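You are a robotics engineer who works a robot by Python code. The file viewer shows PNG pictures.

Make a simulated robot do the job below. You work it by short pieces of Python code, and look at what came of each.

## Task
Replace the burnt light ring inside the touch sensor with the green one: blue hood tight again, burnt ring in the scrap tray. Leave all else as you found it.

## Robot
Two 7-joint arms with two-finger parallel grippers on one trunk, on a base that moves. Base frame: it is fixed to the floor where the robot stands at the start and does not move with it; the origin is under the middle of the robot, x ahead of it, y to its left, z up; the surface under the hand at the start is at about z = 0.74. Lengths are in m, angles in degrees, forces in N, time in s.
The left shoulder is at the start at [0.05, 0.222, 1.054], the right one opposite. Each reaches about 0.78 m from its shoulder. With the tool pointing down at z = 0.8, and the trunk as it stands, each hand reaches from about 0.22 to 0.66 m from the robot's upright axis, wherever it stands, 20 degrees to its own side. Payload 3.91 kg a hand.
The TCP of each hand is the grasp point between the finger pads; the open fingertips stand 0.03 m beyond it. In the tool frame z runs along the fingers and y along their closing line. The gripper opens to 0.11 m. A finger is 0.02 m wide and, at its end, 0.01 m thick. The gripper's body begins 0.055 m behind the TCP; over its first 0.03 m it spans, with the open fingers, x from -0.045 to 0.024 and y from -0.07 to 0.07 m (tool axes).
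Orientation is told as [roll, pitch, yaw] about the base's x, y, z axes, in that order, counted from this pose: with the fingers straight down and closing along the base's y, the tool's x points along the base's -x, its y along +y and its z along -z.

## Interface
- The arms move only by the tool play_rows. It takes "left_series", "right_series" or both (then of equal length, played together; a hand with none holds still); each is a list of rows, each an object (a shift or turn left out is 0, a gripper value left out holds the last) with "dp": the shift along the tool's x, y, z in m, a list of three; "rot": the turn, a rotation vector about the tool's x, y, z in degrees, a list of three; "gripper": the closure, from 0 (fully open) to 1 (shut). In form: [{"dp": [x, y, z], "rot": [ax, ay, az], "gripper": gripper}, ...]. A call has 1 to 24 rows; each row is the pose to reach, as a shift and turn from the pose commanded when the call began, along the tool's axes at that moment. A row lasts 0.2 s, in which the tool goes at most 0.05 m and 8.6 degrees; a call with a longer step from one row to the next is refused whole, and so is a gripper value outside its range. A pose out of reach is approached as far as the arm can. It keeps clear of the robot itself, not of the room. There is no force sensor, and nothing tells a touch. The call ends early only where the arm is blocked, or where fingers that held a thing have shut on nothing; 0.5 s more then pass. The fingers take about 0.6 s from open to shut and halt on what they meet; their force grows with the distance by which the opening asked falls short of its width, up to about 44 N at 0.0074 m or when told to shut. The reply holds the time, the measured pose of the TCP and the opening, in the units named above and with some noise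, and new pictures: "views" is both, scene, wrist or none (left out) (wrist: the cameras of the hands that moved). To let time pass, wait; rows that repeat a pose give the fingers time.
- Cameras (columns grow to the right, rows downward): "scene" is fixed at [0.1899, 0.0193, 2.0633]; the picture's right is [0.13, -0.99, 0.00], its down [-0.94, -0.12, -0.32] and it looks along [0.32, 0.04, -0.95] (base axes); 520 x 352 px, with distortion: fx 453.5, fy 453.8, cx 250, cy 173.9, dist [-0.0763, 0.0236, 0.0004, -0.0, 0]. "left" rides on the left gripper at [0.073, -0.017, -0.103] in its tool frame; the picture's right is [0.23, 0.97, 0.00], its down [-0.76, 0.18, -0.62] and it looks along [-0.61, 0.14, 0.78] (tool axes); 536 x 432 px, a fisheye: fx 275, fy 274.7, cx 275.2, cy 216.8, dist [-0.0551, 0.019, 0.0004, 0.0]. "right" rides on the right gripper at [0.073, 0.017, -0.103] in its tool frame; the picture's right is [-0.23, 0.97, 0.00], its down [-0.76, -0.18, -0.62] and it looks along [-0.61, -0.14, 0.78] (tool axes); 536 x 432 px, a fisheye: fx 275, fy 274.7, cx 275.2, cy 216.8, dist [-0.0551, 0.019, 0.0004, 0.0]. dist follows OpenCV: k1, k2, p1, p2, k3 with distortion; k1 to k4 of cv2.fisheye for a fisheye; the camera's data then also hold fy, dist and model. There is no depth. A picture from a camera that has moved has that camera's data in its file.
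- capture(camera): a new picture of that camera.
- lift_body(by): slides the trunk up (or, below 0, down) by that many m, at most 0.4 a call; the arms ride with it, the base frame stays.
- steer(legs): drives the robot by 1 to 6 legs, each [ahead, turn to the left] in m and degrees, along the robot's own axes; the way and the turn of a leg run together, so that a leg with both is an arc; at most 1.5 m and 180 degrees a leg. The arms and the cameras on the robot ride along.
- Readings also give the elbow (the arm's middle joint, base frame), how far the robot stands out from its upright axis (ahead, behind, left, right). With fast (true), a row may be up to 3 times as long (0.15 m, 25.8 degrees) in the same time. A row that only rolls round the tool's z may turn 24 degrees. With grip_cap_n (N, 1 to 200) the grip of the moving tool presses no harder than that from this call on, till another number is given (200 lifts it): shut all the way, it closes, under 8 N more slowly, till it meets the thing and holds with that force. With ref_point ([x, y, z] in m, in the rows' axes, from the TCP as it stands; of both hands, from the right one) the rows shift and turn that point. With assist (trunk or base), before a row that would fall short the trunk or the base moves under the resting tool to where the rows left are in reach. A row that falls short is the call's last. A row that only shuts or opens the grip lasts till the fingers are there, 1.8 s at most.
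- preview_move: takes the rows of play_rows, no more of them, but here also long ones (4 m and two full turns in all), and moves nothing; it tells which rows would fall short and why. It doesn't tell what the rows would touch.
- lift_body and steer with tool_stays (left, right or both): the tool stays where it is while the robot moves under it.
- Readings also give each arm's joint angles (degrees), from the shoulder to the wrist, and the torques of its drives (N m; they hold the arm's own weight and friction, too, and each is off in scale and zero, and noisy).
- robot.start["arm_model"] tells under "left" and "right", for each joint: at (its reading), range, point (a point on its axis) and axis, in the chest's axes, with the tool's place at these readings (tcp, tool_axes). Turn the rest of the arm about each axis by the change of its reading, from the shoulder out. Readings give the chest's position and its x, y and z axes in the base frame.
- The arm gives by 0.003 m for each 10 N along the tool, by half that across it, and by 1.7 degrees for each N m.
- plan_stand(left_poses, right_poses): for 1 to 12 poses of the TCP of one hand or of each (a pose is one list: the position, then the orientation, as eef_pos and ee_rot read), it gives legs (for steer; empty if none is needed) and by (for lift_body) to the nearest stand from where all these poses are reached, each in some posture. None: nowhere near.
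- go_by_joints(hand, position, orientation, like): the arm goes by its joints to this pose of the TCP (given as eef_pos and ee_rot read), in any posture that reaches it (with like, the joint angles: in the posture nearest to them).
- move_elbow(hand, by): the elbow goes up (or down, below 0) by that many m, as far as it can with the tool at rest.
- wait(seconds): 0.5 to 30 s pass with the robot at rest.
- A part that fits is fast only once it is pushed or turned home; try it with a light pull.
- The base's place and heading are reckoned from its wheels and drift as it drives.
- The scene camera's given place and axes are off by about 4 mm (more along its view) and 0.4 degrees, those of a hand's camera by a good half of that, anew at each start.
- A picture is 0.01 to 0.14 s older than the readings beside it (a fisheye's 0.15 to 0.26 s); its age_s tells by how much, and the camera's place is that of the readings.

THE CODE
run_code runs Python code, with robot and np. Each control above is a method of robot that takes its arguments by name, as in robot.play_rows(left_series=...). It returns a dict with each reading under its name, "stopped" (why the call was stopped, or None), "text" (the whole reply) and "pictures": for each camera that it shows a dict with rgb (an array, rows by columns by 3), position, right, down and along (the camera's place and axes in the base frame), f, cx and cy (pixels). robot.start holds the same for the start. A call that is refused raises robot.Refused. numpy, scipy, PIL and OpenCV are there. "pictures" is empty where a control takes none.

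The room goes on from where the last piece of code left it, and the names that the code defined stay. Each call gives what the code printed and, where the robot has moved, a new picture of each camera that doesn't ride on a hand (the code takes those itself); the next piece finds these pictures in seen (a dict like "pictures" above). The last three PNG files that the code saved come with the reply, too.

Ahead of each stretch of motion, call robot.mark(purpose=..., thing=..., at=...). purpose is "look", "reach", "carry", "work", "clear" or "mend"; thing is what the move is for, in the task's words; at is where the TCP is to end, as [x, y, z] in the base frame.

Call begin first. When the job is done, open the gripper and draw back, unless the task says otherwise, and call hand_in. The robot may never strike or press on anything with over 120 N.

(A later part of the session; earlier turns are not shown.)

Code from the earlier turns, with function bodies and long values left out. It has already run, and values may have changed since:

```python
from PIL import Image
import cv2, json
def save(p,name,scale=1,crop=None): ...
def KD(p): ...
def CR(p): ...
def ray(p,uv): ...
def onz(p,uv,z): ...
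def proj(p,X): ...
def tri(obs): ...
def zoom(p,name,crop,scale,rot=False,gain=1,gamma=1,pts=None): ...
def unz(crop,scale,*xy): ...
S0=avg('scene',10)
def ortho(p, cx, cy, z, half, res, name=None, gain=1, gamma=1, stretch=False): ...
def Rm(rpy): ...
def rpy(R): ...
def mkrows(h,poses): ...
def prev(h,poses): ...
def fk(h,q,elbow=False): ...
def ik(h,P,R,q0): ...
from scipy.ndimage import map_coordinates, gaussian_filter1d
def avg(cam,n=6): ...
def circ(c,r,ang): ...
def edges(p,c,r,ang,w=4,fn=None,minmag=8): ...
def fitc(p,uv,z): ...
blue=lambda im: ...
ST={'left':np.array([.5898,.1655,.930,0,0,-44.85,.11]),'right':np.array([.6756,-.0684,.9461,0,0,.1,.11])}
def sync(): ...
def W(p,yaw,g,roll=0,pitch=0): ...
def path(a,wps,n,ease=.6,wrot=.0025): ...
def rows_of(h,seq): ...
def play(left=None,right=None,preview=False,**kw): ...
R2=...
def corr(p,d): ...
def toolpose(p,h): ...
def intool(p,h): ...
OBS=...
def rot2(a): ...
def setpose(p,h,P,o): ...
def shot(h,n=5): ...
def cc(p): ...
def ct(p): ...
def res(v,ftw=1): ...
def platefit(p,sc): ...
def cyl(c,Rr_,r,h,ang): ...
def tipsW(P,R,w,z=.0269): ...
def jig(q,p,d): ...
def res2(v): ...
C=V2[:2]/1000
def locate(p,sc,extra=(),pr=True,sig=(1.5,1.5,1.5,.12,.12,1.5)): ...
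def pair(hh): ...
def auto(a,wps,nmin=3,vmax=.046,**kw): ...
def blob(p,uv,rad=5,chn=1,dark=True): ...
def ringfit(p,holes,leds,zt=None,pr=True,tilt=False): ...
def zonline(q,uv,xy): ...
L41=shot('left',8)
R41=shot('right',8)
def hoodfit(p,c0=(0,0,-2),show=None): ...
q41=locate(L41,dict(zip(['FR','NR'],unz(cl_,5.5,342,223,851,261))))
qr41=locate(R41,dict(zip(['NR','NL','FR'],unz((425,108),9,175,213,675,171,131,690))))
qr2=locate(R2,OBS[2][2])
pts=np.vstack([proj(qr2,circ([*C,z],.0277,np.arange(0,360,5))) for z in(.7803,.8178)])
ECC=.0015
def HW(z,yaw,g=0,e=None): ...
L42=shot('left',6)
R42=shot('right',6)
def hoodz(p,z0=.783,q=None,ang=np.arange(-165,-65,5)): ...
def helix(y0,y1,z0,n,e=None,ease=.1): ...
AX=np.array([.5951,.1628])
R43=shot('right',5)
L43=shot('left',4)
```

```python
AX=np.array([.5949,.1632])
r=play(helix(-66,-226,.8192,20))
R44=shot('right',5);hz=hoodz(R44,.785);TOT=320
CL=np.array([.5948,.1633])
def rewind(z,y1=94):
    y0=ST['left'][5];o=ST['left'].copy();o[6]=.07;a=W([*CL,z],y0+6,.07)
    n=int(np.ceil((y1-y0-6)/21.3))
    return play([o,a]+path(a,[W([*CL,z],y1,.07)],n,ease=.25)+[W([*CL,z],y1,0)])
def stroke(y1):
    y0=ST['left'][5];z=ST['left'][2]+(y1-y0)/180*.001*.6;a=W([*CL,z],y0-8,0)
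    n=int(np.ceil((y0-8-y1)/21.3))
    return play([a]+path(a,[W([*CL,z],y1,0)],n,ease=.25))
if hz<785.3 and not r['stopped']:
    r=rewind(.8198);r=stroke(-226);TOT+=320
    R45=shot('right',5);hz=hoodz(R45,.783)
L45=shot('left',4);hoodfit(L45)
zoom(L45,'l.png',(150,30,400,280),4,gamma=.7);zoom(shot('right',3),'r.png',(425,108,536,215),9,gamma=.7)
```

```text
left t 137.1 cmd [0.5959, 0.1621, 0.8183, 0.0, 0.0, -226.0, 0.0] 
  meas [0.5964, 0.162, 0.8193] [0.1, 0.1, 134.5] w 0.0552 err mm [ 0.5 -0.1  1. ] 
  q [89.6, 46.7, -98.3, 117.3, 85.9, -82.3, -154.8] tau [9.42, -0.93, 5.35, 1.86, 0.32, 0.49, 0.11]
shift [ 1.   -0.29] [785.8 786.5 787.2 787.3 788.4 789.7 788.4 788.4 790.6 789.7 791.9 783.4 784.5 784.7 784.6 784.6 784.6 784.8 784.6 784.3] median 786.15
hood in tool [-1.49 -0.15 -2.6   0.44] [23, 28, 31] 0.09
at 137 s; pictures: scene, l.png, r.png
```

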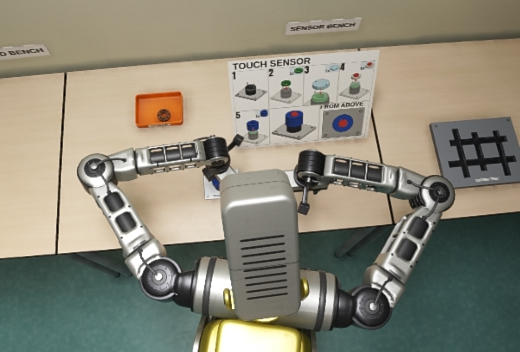

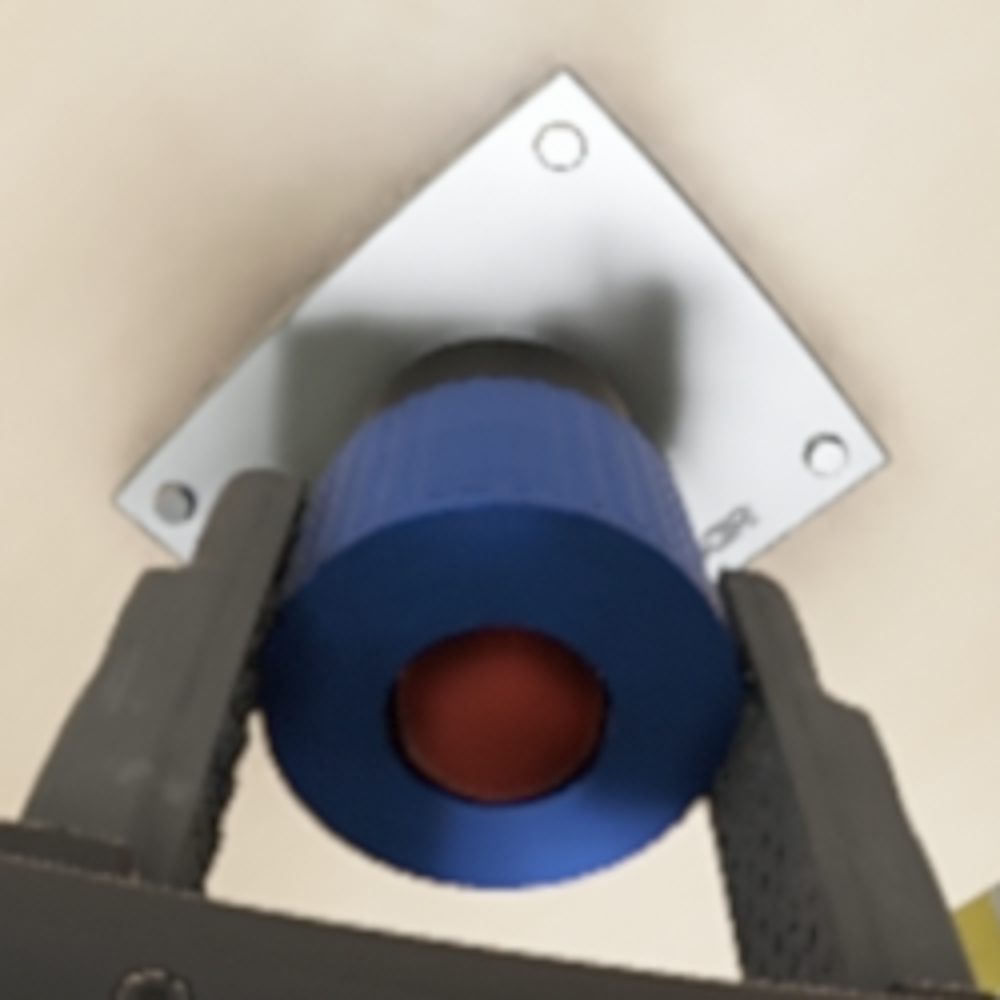

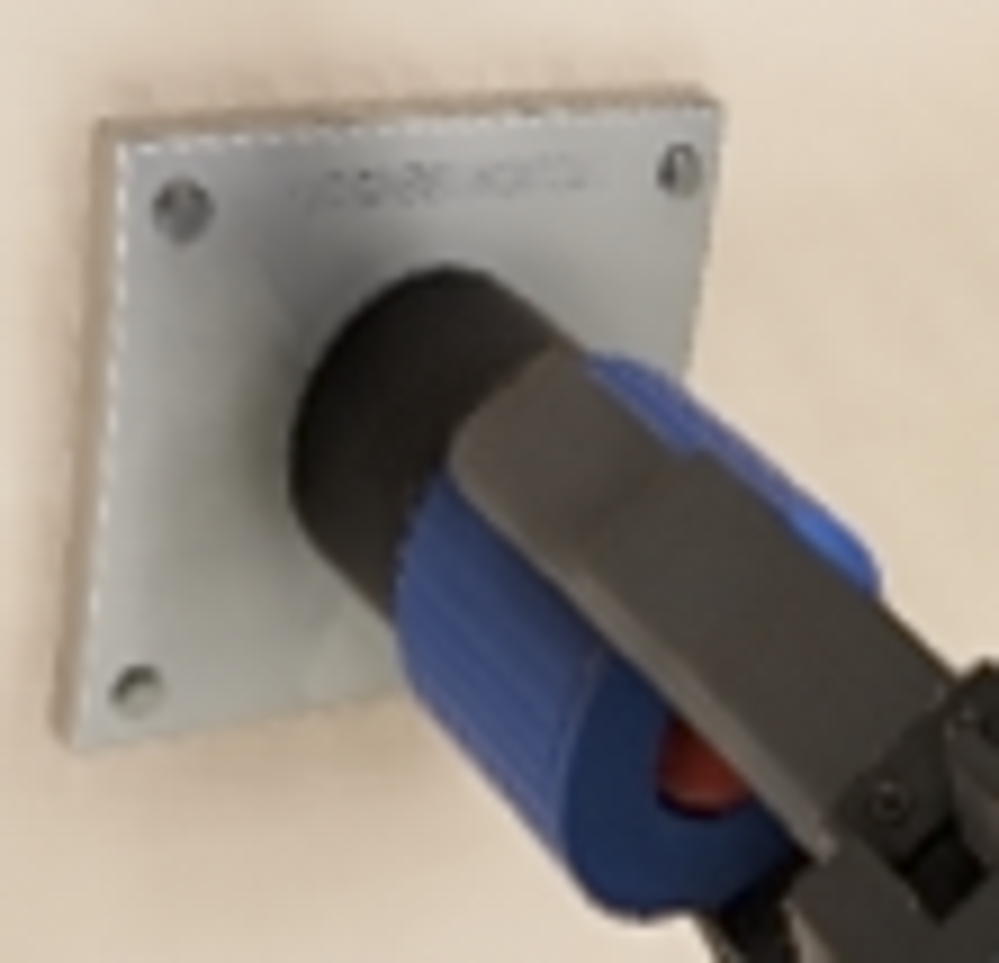

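```python
free=np.arange(-100,-65,4)
r=rewind(.8198);r=stroke(-226);TOT+=320
hz=hoodz(shot('right',5),.783,ang=free)
if 782.3<hz<783.6 and not r['stopped'] and r['left_joint torques'][6]>-.2:
    r=rewind(.8180);r=stroke(-226);TOT+=320
    hz=hoodz(shot('right',5),.782,ang=free)
L46=shot('left',4);hoodfit(L46);print(TOT)
zoom(L46,'l.png',(150,30,400,280),4,gamma=.7);zoom(shot('right',3),'r.png',(425,108,536,215),9,gamma=.7)
```

```text
left t 142.2 cmd [0.5948, 0.1633, 0.8198, 0.0, 0.0, 94.0, 0.0] 
  meas [0.5947, 0.162, 0.8209] [-0.2, 0.2, 94.1] w 0.0547 err mm [-0.1 -1.3  1.1] 
  q [82.9, 47.4, -90.5, 117.9, 82.9, -86.9, 164.7] tau [10.35, 0.39, 5.66, 2.11, 0.53, -0.16, 0.12]
left t 145.8 cmd [0.5948, 0.1633, 0.8187, 0.0, 0.0, -226.0, 0.0] 
  meas [0.5943, 0.162, 0.8174] [-0.1, 0.1, 133.8] w 0.0547 err mm [-0.5 -1.3 -1.3] 
  q [89.2, 47.0, -98.0, 117.8, 85.3, -82.5, -155.1] tau [9.54, -0.08, 5.25, 2.32, 0.95, -0.35, 0.06]
shift [ 0.98 -0.2 ] [782.9 782.9 782.8 782.6 782.8 783.  783.2 782.9 782.6] median 782.9
left t 150.8 cmd [0.5948, 0.1633, 0.818, 0.0, 0.0, 94.0, 0.0] 
  meas [0.5949, 0.1619, 0.8176] [0.0, 0.1, 94.2] w 0.0549 err mm [ 0.1 -1.4 -0.4] 
  q [81.9, 47.1, -89.9, 117.6, 82.4, -87.3, 164.8] tau [10.02, 0.41, 5.72, 1.89, 0.52, -0.16, 0.13]
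left t 154.4 cmd [0.5948, 0.1633, 0.8169, 0.0, 0.0, -226.0, 0.0] 
  meas [0.5957, 0.1627, 0.8159] [0.1, 0.1, 133.9] w 0.0549 err mm [ 0.9 -0.6 -1. ] 
  q [90.0, 46.7, -99.4, 117.5, 85.6, -81.5, -155.2] tau [9.89, -0.24, 5.08, 2.42, 0.64, -0.33, 0.09]
shift [ 1.34 -0.01] [781.1 781.1 781.4 781.2 781.2 781.3 781.1 780.9 781.1] median 781.1
hood in tool [-0.93 -0.15 -2.46  0.49] [23, 27, 32] 0.09
960
at 154 s; pictures: scene, l.png, r.png
```

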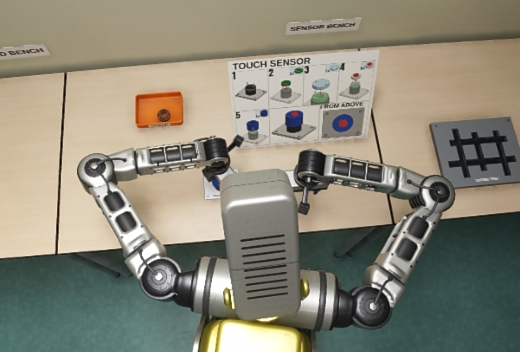

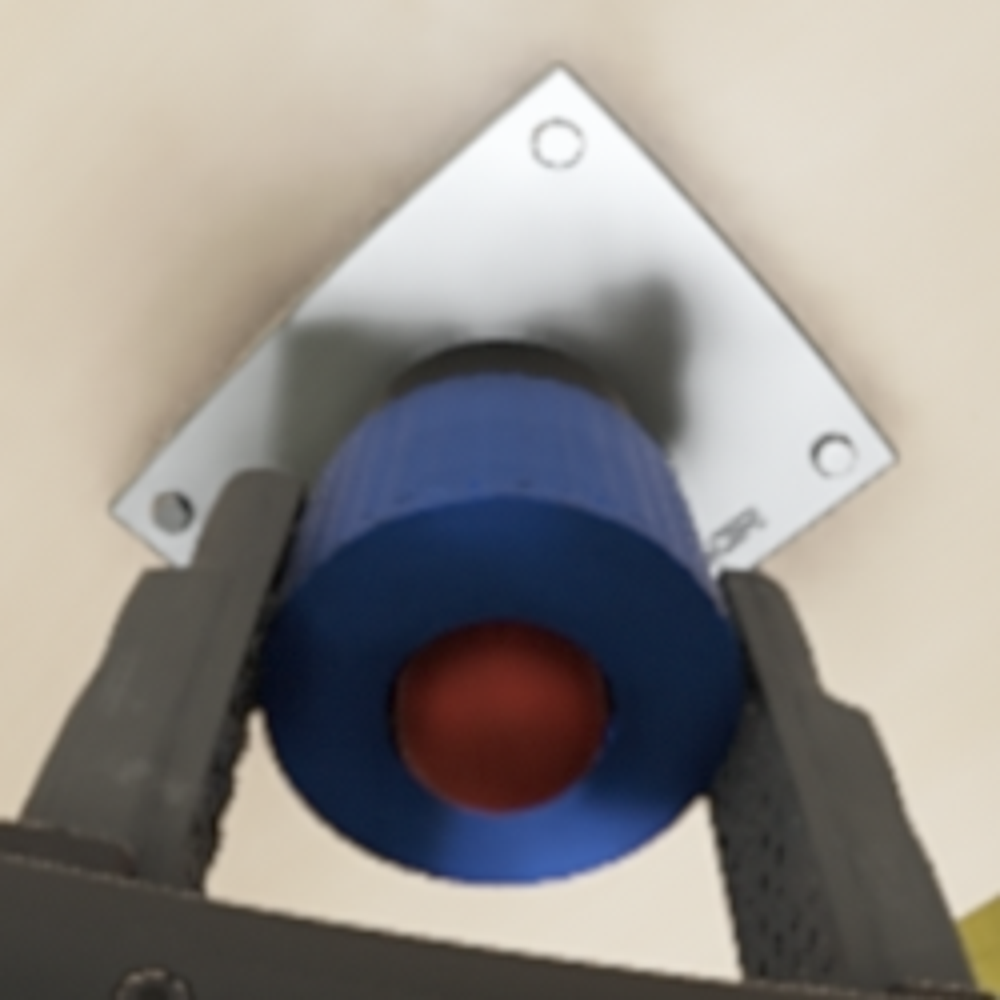

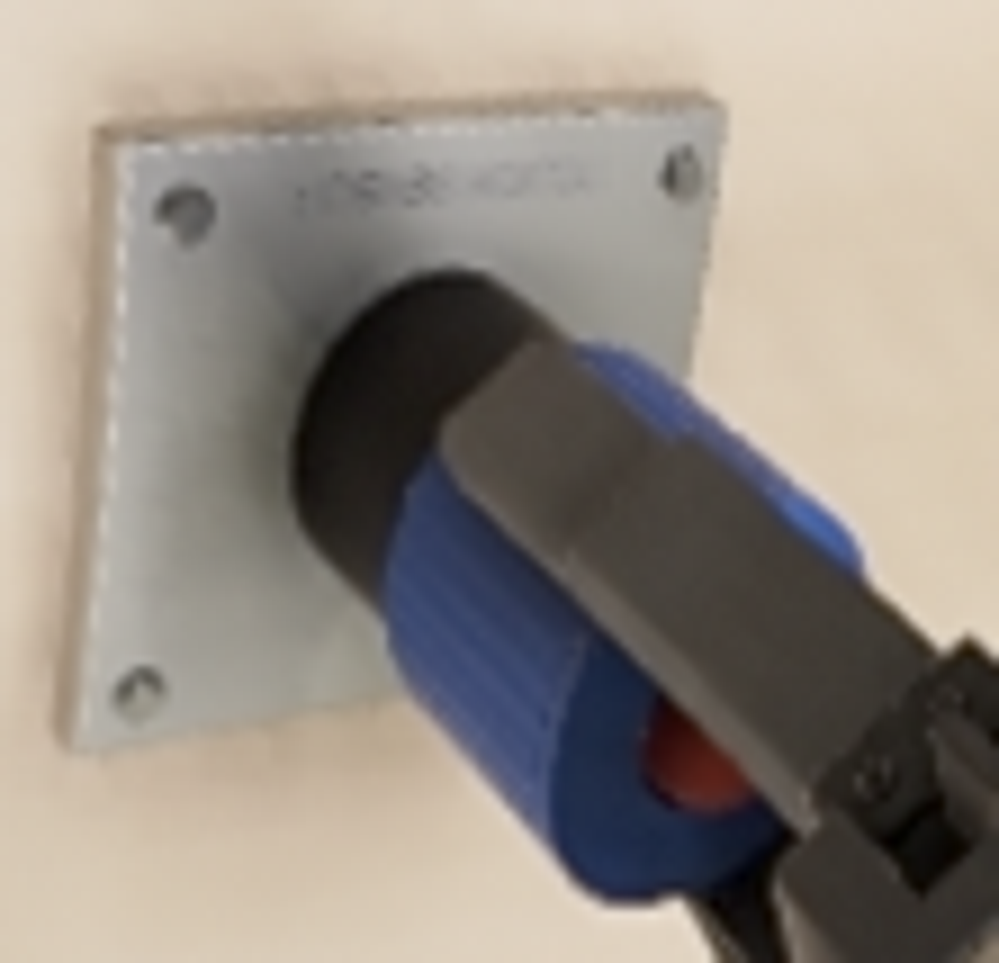

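```python
y0=ST['left'][5];o=ST['left'].copy();o[6]=.07;z=.8162;a=W([*CL,z],y0+6,.07)
r=play([o,a]+path(a,[W([*CL,z],0,.07)],11,ease=.25)+[W([*CL,z],0,0)],grip_cap_n=30)
r=stroke(-100);TOT+=100
hz=hoodz(shot('right',5),.781)
while r['left_joint torques'][6]>-.2 and not r['stopped'] and ST['left'][5]>-165:
    a=ST['left'].copy();b=a.copy();b[5]-=10
    r=play(path(a,[b],2,ease=0));TOT+=10
hz=hoodz(shot('right',5),.781);print(TOT)
L47=shot('left',5);R47=shot('right',5)
zoom(L47,'l.png',(150,30,400,280),4,gamma=.7);zoom(R47,'r.png',(425,108,536,215),9,gamma=.7)
```

```text
left t 158.6 cmd [0.5948, 0.1633, 0.8162, 0.0, 0.0, 0.0, 0.0] 
  meas [0.5938, 0.1634, 0.8155] [0.1, -0.1, 0.1] w 0.0555 err mm [-1.   0.1 -0.7] 
  q [84.1, 47.2, -92.8, 117.7, 83.0, -85.5, 70.8] tau [11.15, -0.77, 6.47, 1.35, 0.19, 0.59, 0.1]
left t 160.2 cmd [0.5948, 0.1633, 0.8159, 0.0, 0.0, -100.0, 0.0] 
  meas [0.5949, 0.1635, 0.8169] [-0.1, 0.1, -99.5] w 0.0555 err mm [0.1 0.2 1. ] 
  q [86.8, 47.2, -95.8, 117.6, 84.3, -83.8, -28.7] tau [10.19, -1.78, 6.26, 3.02, 0.72, 0.63, 0.07]
shift [ 0.45 -0.17] [781.2 780.7 780.7 780.6 780.7 780.8 780.7 780.6 780.6 780.6 780.6 780.6 780.3 780.6 780.6 780.4 780.7 780.4 780.4 781. ] median 780.6
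left t 161.0 cmd [0.5948, 0.1633, 0.8159, 0.0, 0.0, -110.0, 0.0] 
  meas [0.595, 0.1635, 0.8168] [-0.1, 0.0, -109.4] w 0.0555 err mm [0.2 0.2 0.9] 
  q [86.8, 47.2, -95.8, 117.5, 84.4, -83.8, -38.8] tau [10.76, -0.88, 6.34, 2.33, 0.37, 0.41, -0.13]
left t 161.7 cmd [0.5948, 0.1633, 0.8159, 0.0, 0.0, -120.0, 0.0] 
  meas [0.5951, 0.1634, 0.8168] [-0.1, 0.0, -119.3] w 0.0555 err mm [0.3 0.1 0.9] 
  q [86.8, 47.1, -95.7, 117.5, 84.3, -83.9, -48.5] tau [10.06, -1.23, 5.97, 2.33, 0.7, 0.14, -0.18]
left t 162.4 cmd [0.5948, 0.1633, 0.8159, 0.0, 0.0, -130.0, 0.0] 
  meas [0.5929, 0.1624, 0.8158] [0.0, 0.1, -128.2] w 0.0551 err mm [-1.9 -0.9 -0.1] 
  q [88.5, 46.9, -97.6, 117.7, 85.0, -82.8, -57.1] tau [10.8, -0.05, 6.32, 1.39, -0.09, -0.03, -0.65]
shift [ 0.67 -0.25] [781.5 781.4 780.9 780.8 780.7 780.7 780.6 780.6 780.7 780.8 780.8 780.6 780.4 780.6 780.6 780.6 780.6 780.4 780.2 780.4] median 780.6
1090
at 162 s; pictures: scene, l.png, r.png
```

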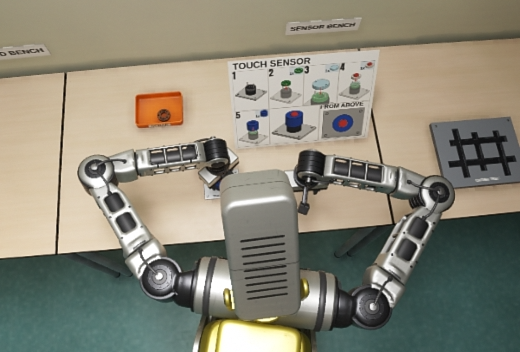

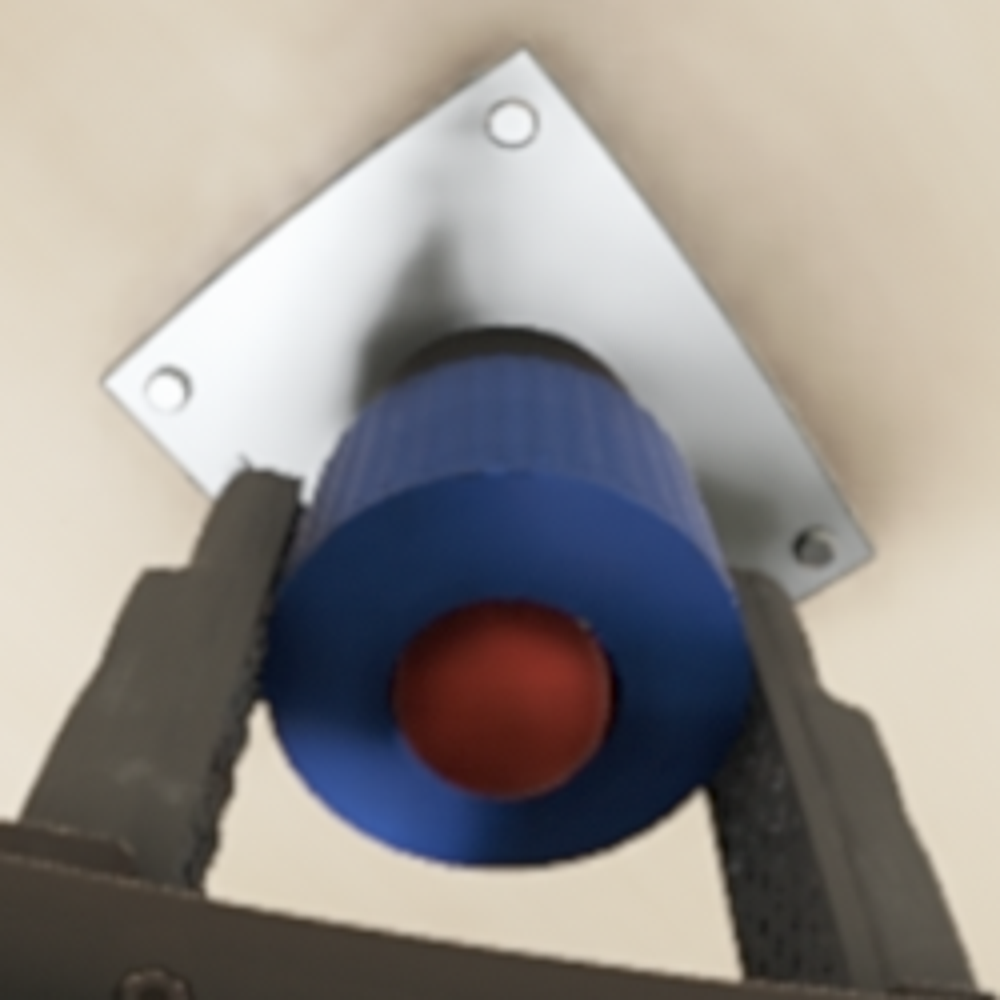

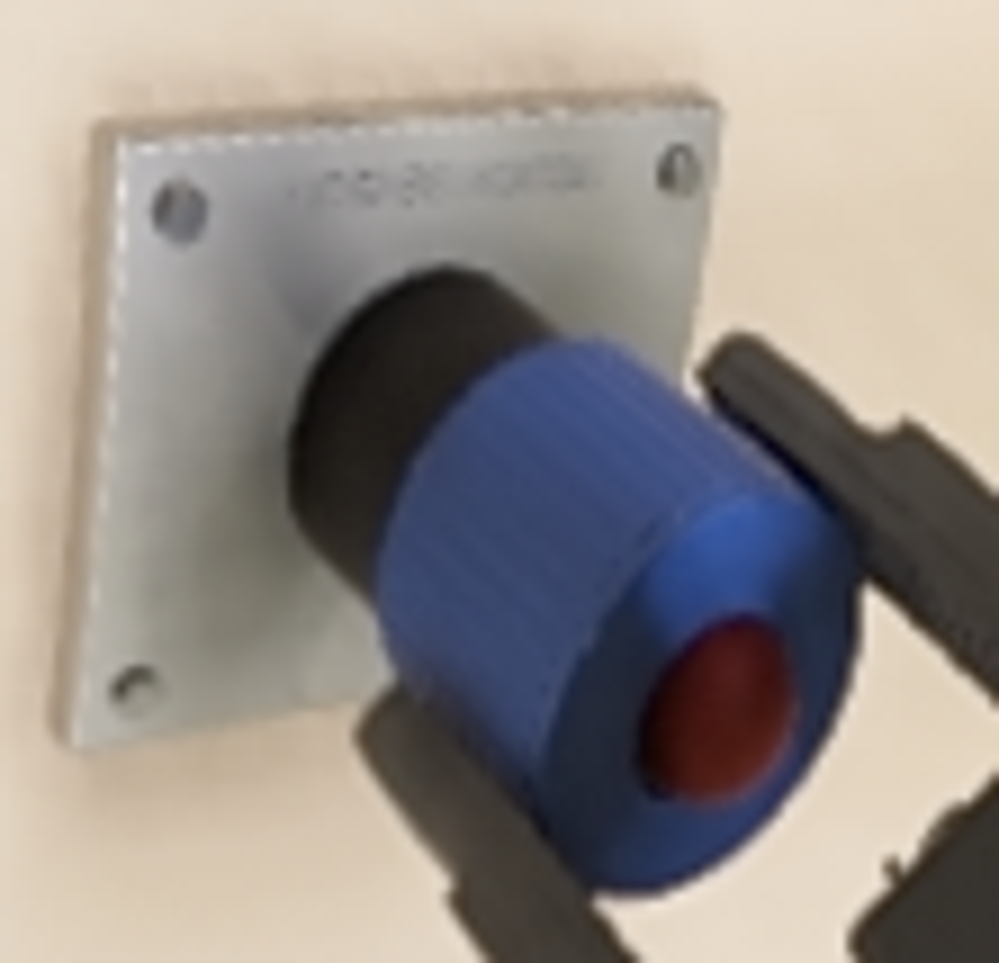

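```python
def ribs(p):
    v=hoodfit(p);q=ct(p);ang=np.arange(-70,45,.25);g=np.asarray(p['rgb'],float).mean(2)
    im=np.array([map_coordinates(g,proj(q,cyl(v[:3]/1000,np.eye(3),.0277,h,ang))[:,::-1].T,order=3) for h in np.arange(.004,.033,.0005)])
    pr=im.mean(0);pr=pr-gaussian_filter1d(pr,16);w=np.hanning(len(pr))
    Ns=np.arange(20,90);F=np.array([(pr*w*np.exp(-1j*N*np.radians(ang))).sum() for N in Ns]);return Ns,F,im
Ns,F47,im47=ribs(L47);i=np.abs(F47).argmax();print('ribs',Ns[i],np.abs(F47).round(0)[max(i-4,0):i+5])
a=ST['left'].copy();b=a.copy();b[5]-=4
r=play([a]+path(a,[b],3,ease=0),grip_cap_n=200);TOT+=4
L48=shot('left',6);R48=shot('right',5);hoodz(R48,.781)
_,F48,im48=ribs(L48);print('rib shift in hand, deg',-np.degrees(np.angle(F48[i]/F47[i]))/Ns[i],'period',360/Ns[i])
im=np.vstack([im47,im48]);im=im-gaussian_filter1d(im,16,axis=1)
Image.fromarray(np.clip(128+im*25,0,255).astype(np.uint8)).resize((1380,464)).save('t.png')
zoom(L48,'l.png',(150,30,400,280),4,gamma=.7)
```

```text
hood in tool [ 1.76 -0.07 -2.07  0.1 ] [23, 27, 27] 0.1
ribs 38 [ 35.  58. 101. 138. 152. 141. 113.  93.  98.]
left t 163.4 cmd [0.5948, 0.1633, 0.8159, 0.0, 0.0, -134.0, 0.0] 
  meas [0.5927, 0.1621, 0.8159] [0.0, 0.1, -131.6] w 0.0553 err mm [-2.1 -1.2  0. ] 
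  q [88.4, 46.8, -97.5, 117.7, 85.0, -82.9, -60.4] tau [11.42, -0.23, 6.42, 1.74, -0.4, -0.04, -1.1]
shift [ 0.49 -0.15] [781.6 781.2 780.9 780.9 780.9 780.8 780.7 780.7 780.8 780.7 780.5 780.5 780.4 780.4 780.7 780.6 780.5 780.3 780.4 780.5] median 780.7
hood in tool [ 1.6  -0.21 -2.07  0.2 ] [23, 28, 28] 0.09
rib shift in hand, deg -3.790527351619916 period 9.473684210526315
at 163 s; pictures: scene, t.png, l.png
```

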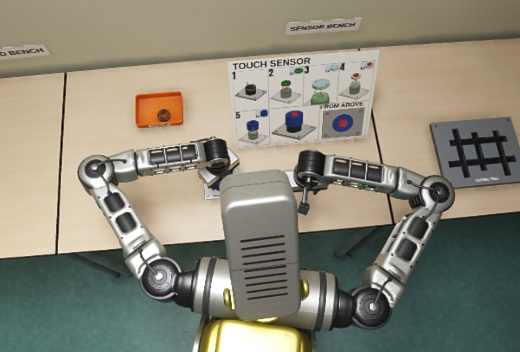

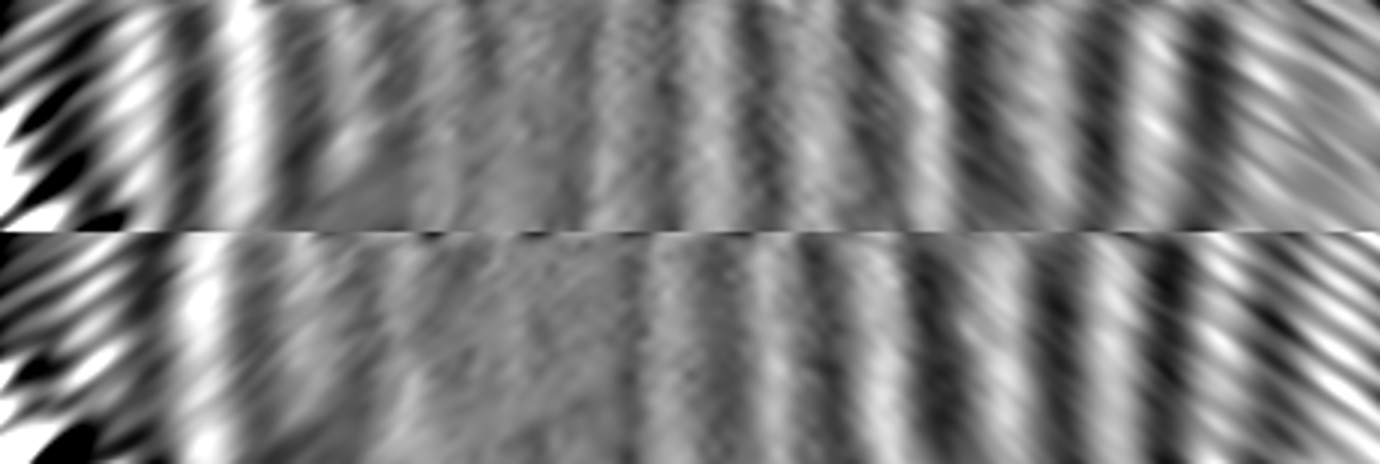

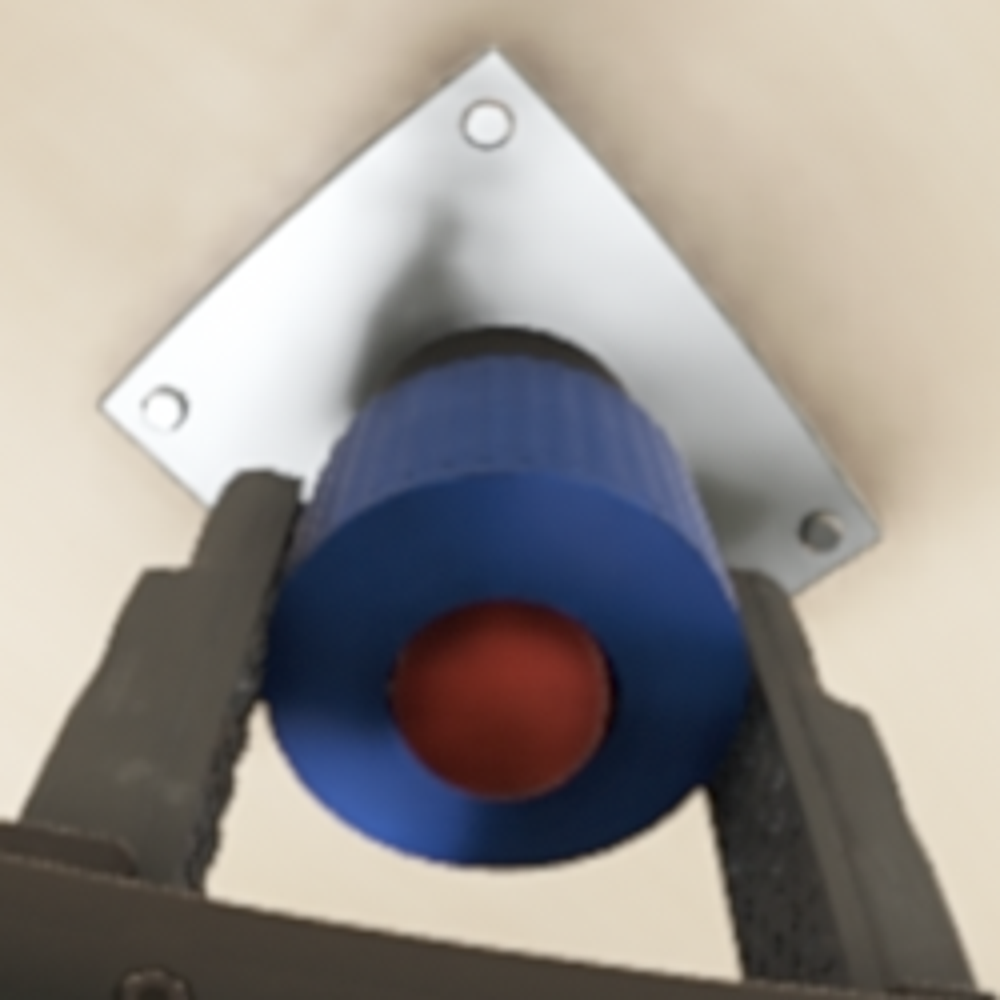

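```python
a=W([.594,.163,.8185],-132.6,0)
r=play(path(ST['left'],[a],2,ease=0))
hz=hoodz(shot('right',5),.781)
if hz<781.2:
    robot.mark(purpose='clear',thing='blue hood',at=[.56,.36,.93])
    b=a.copy();b[6]=.08
    r=play([b])
    lp=auto(b,[W([.594,.163,.87],-131,.095),W([.585,.22,.915],-112,.11),W([.56,.36,.93],-65,.11)],nmin=10,ease=.8,wrot=.002)
    r=play(lp)
L49=shot('left',6);R49=shot('right',8);S9=avg('scene',5);hoodz(R49,.781)
zoom(R2,'a.png',(425,108,536,215),7,gamma=.7);zoom(R49,'b.png',(425,108,536,215),7,gamma=.7)
Image.fromarray(np.hstack([np.array(Image.open(f)) for f in('a.png','b.png')])).save('r.png')
save(L49,'l.png',2)
Image.fromarray(np.vstack([S0['rgb'][20:240],S9['rgb'][20:240]]).astype(np.uint8)).resize((1300,1100),Image.LANCZOS).save('s.png')
```

```text
left t 164.1 cmd [0.594, 0.163, 0.8185, 0.0, 0.0, -132.6, 0.0] 
  meas [0.5927, 0.1622, 0.8159] [0.0, 0.1, -131.7] w 0.0545 err mm [-1.3 -0.8 -2.6] 
  q [88.4, 46.8, -97.4, 117.9, 85.0, -83.0, -60.4] tau [13.05, -0.66, 8.5, 2.59, 0.36, 0.21, -0.42]
shift [ 0.59 -0.28] [781.5 781.4 781.1 780.9 780.9 780.8 780.8 780.7 780.9 780.8 780.8 780.6 780.4 780.6 780.7 780.8 780.8 780.5 780.3 780.5] median 780.8
left t 164.6 cmd [0.594, 0.163, 0.8185, 0.0, 0.0, -132.6, 0.08] 
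  meas [0.5934, 0.159, 0.8186] [0.0, 0.0, -132.7] w 0.0798 err mm [-0.6 -4.   0.1] 
  q [88.7, 46.8, -97.2, 118.1, 85.3, -83.2, -61.1] tau [11.11, -0.21, 5.61, 0.64, 0.11, -0.05, 0.08]
left t 167.9 cmd [0.56, 0.36, 0.93, 0.0, 0.0, -65.0, 0.11] 
  meas [0.5594, 0.3601, 0.9297] [-0.1, -0.4, -65.2] w 0.109 err mm [-0.6  0.1 -0.3] 
  q [100.2, 82.9, -87.4, 119.1, 97.6, -100.1, -28.2] tau [6.82, -1.43, 5.76, 0.27, 0.02, -0.11, 0.11]
shift [ 0.66 -0.2 ] [781.5 781.2 780.9 780.6 780.6 780.6 780.5 780.6 780.7 780.8 780.8 780.6 780.3 780.4 780.5 780.7 780.6 780.3 780.2 780.6] median 780.6
at 168 s; pictures: scene, r.png, l.png, s.png
```

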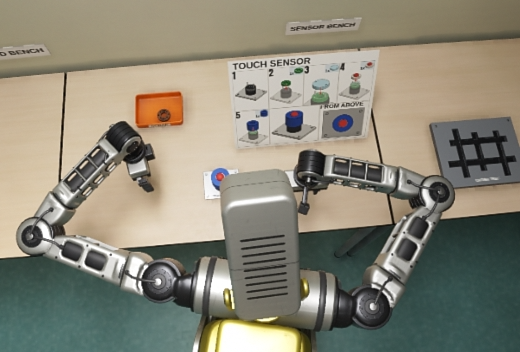

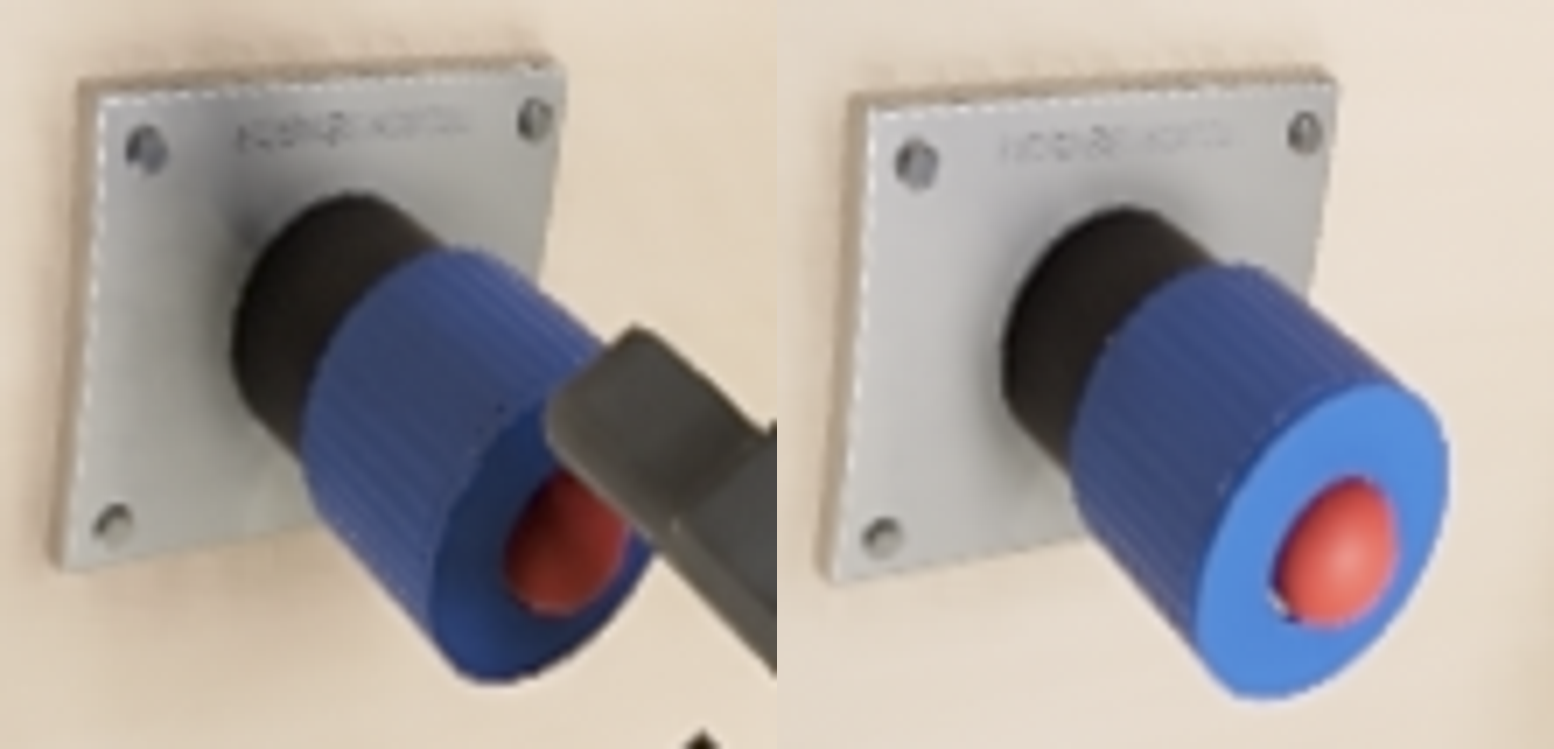

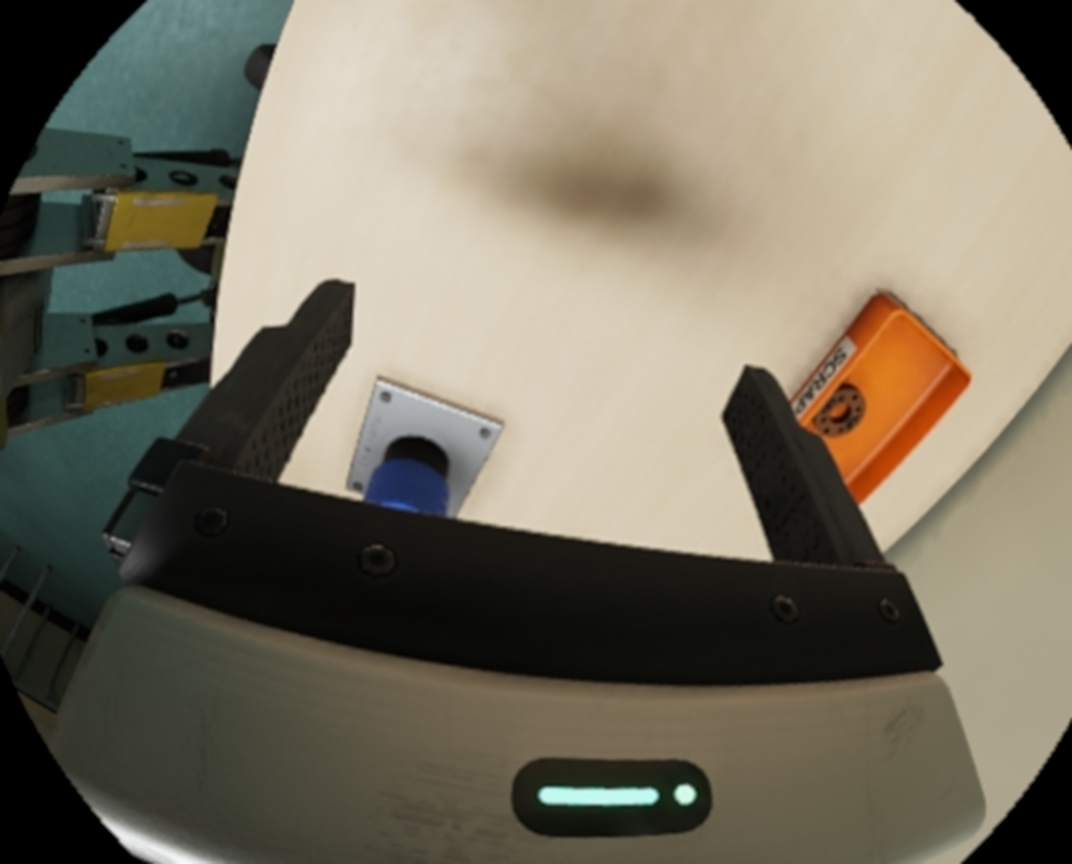

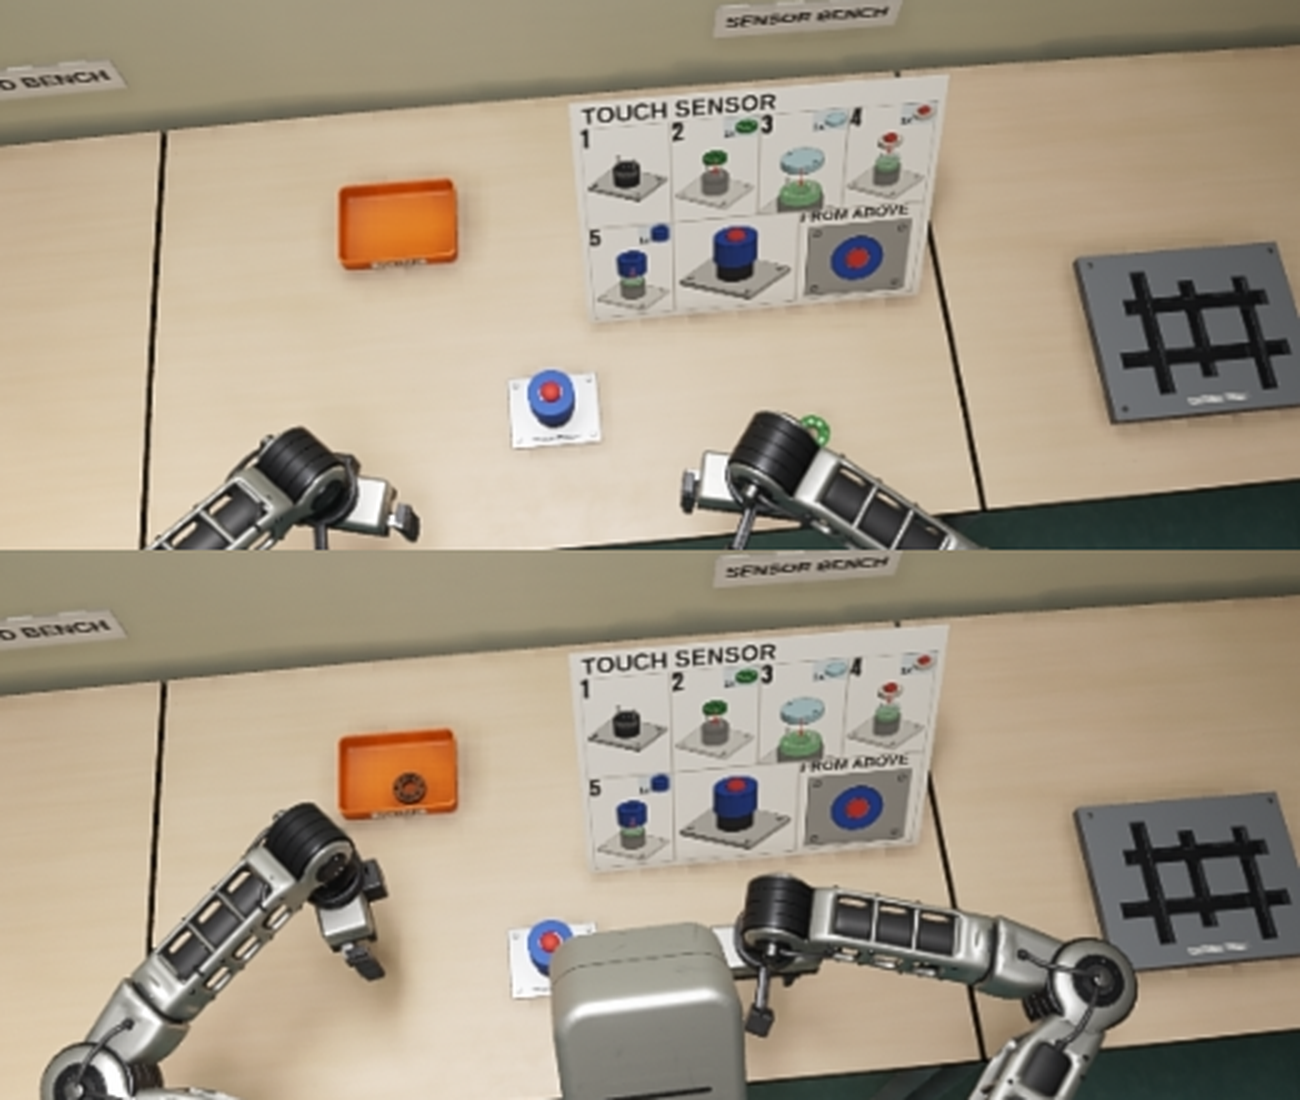

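Request:
hand_in()

```text
Handed in.
```

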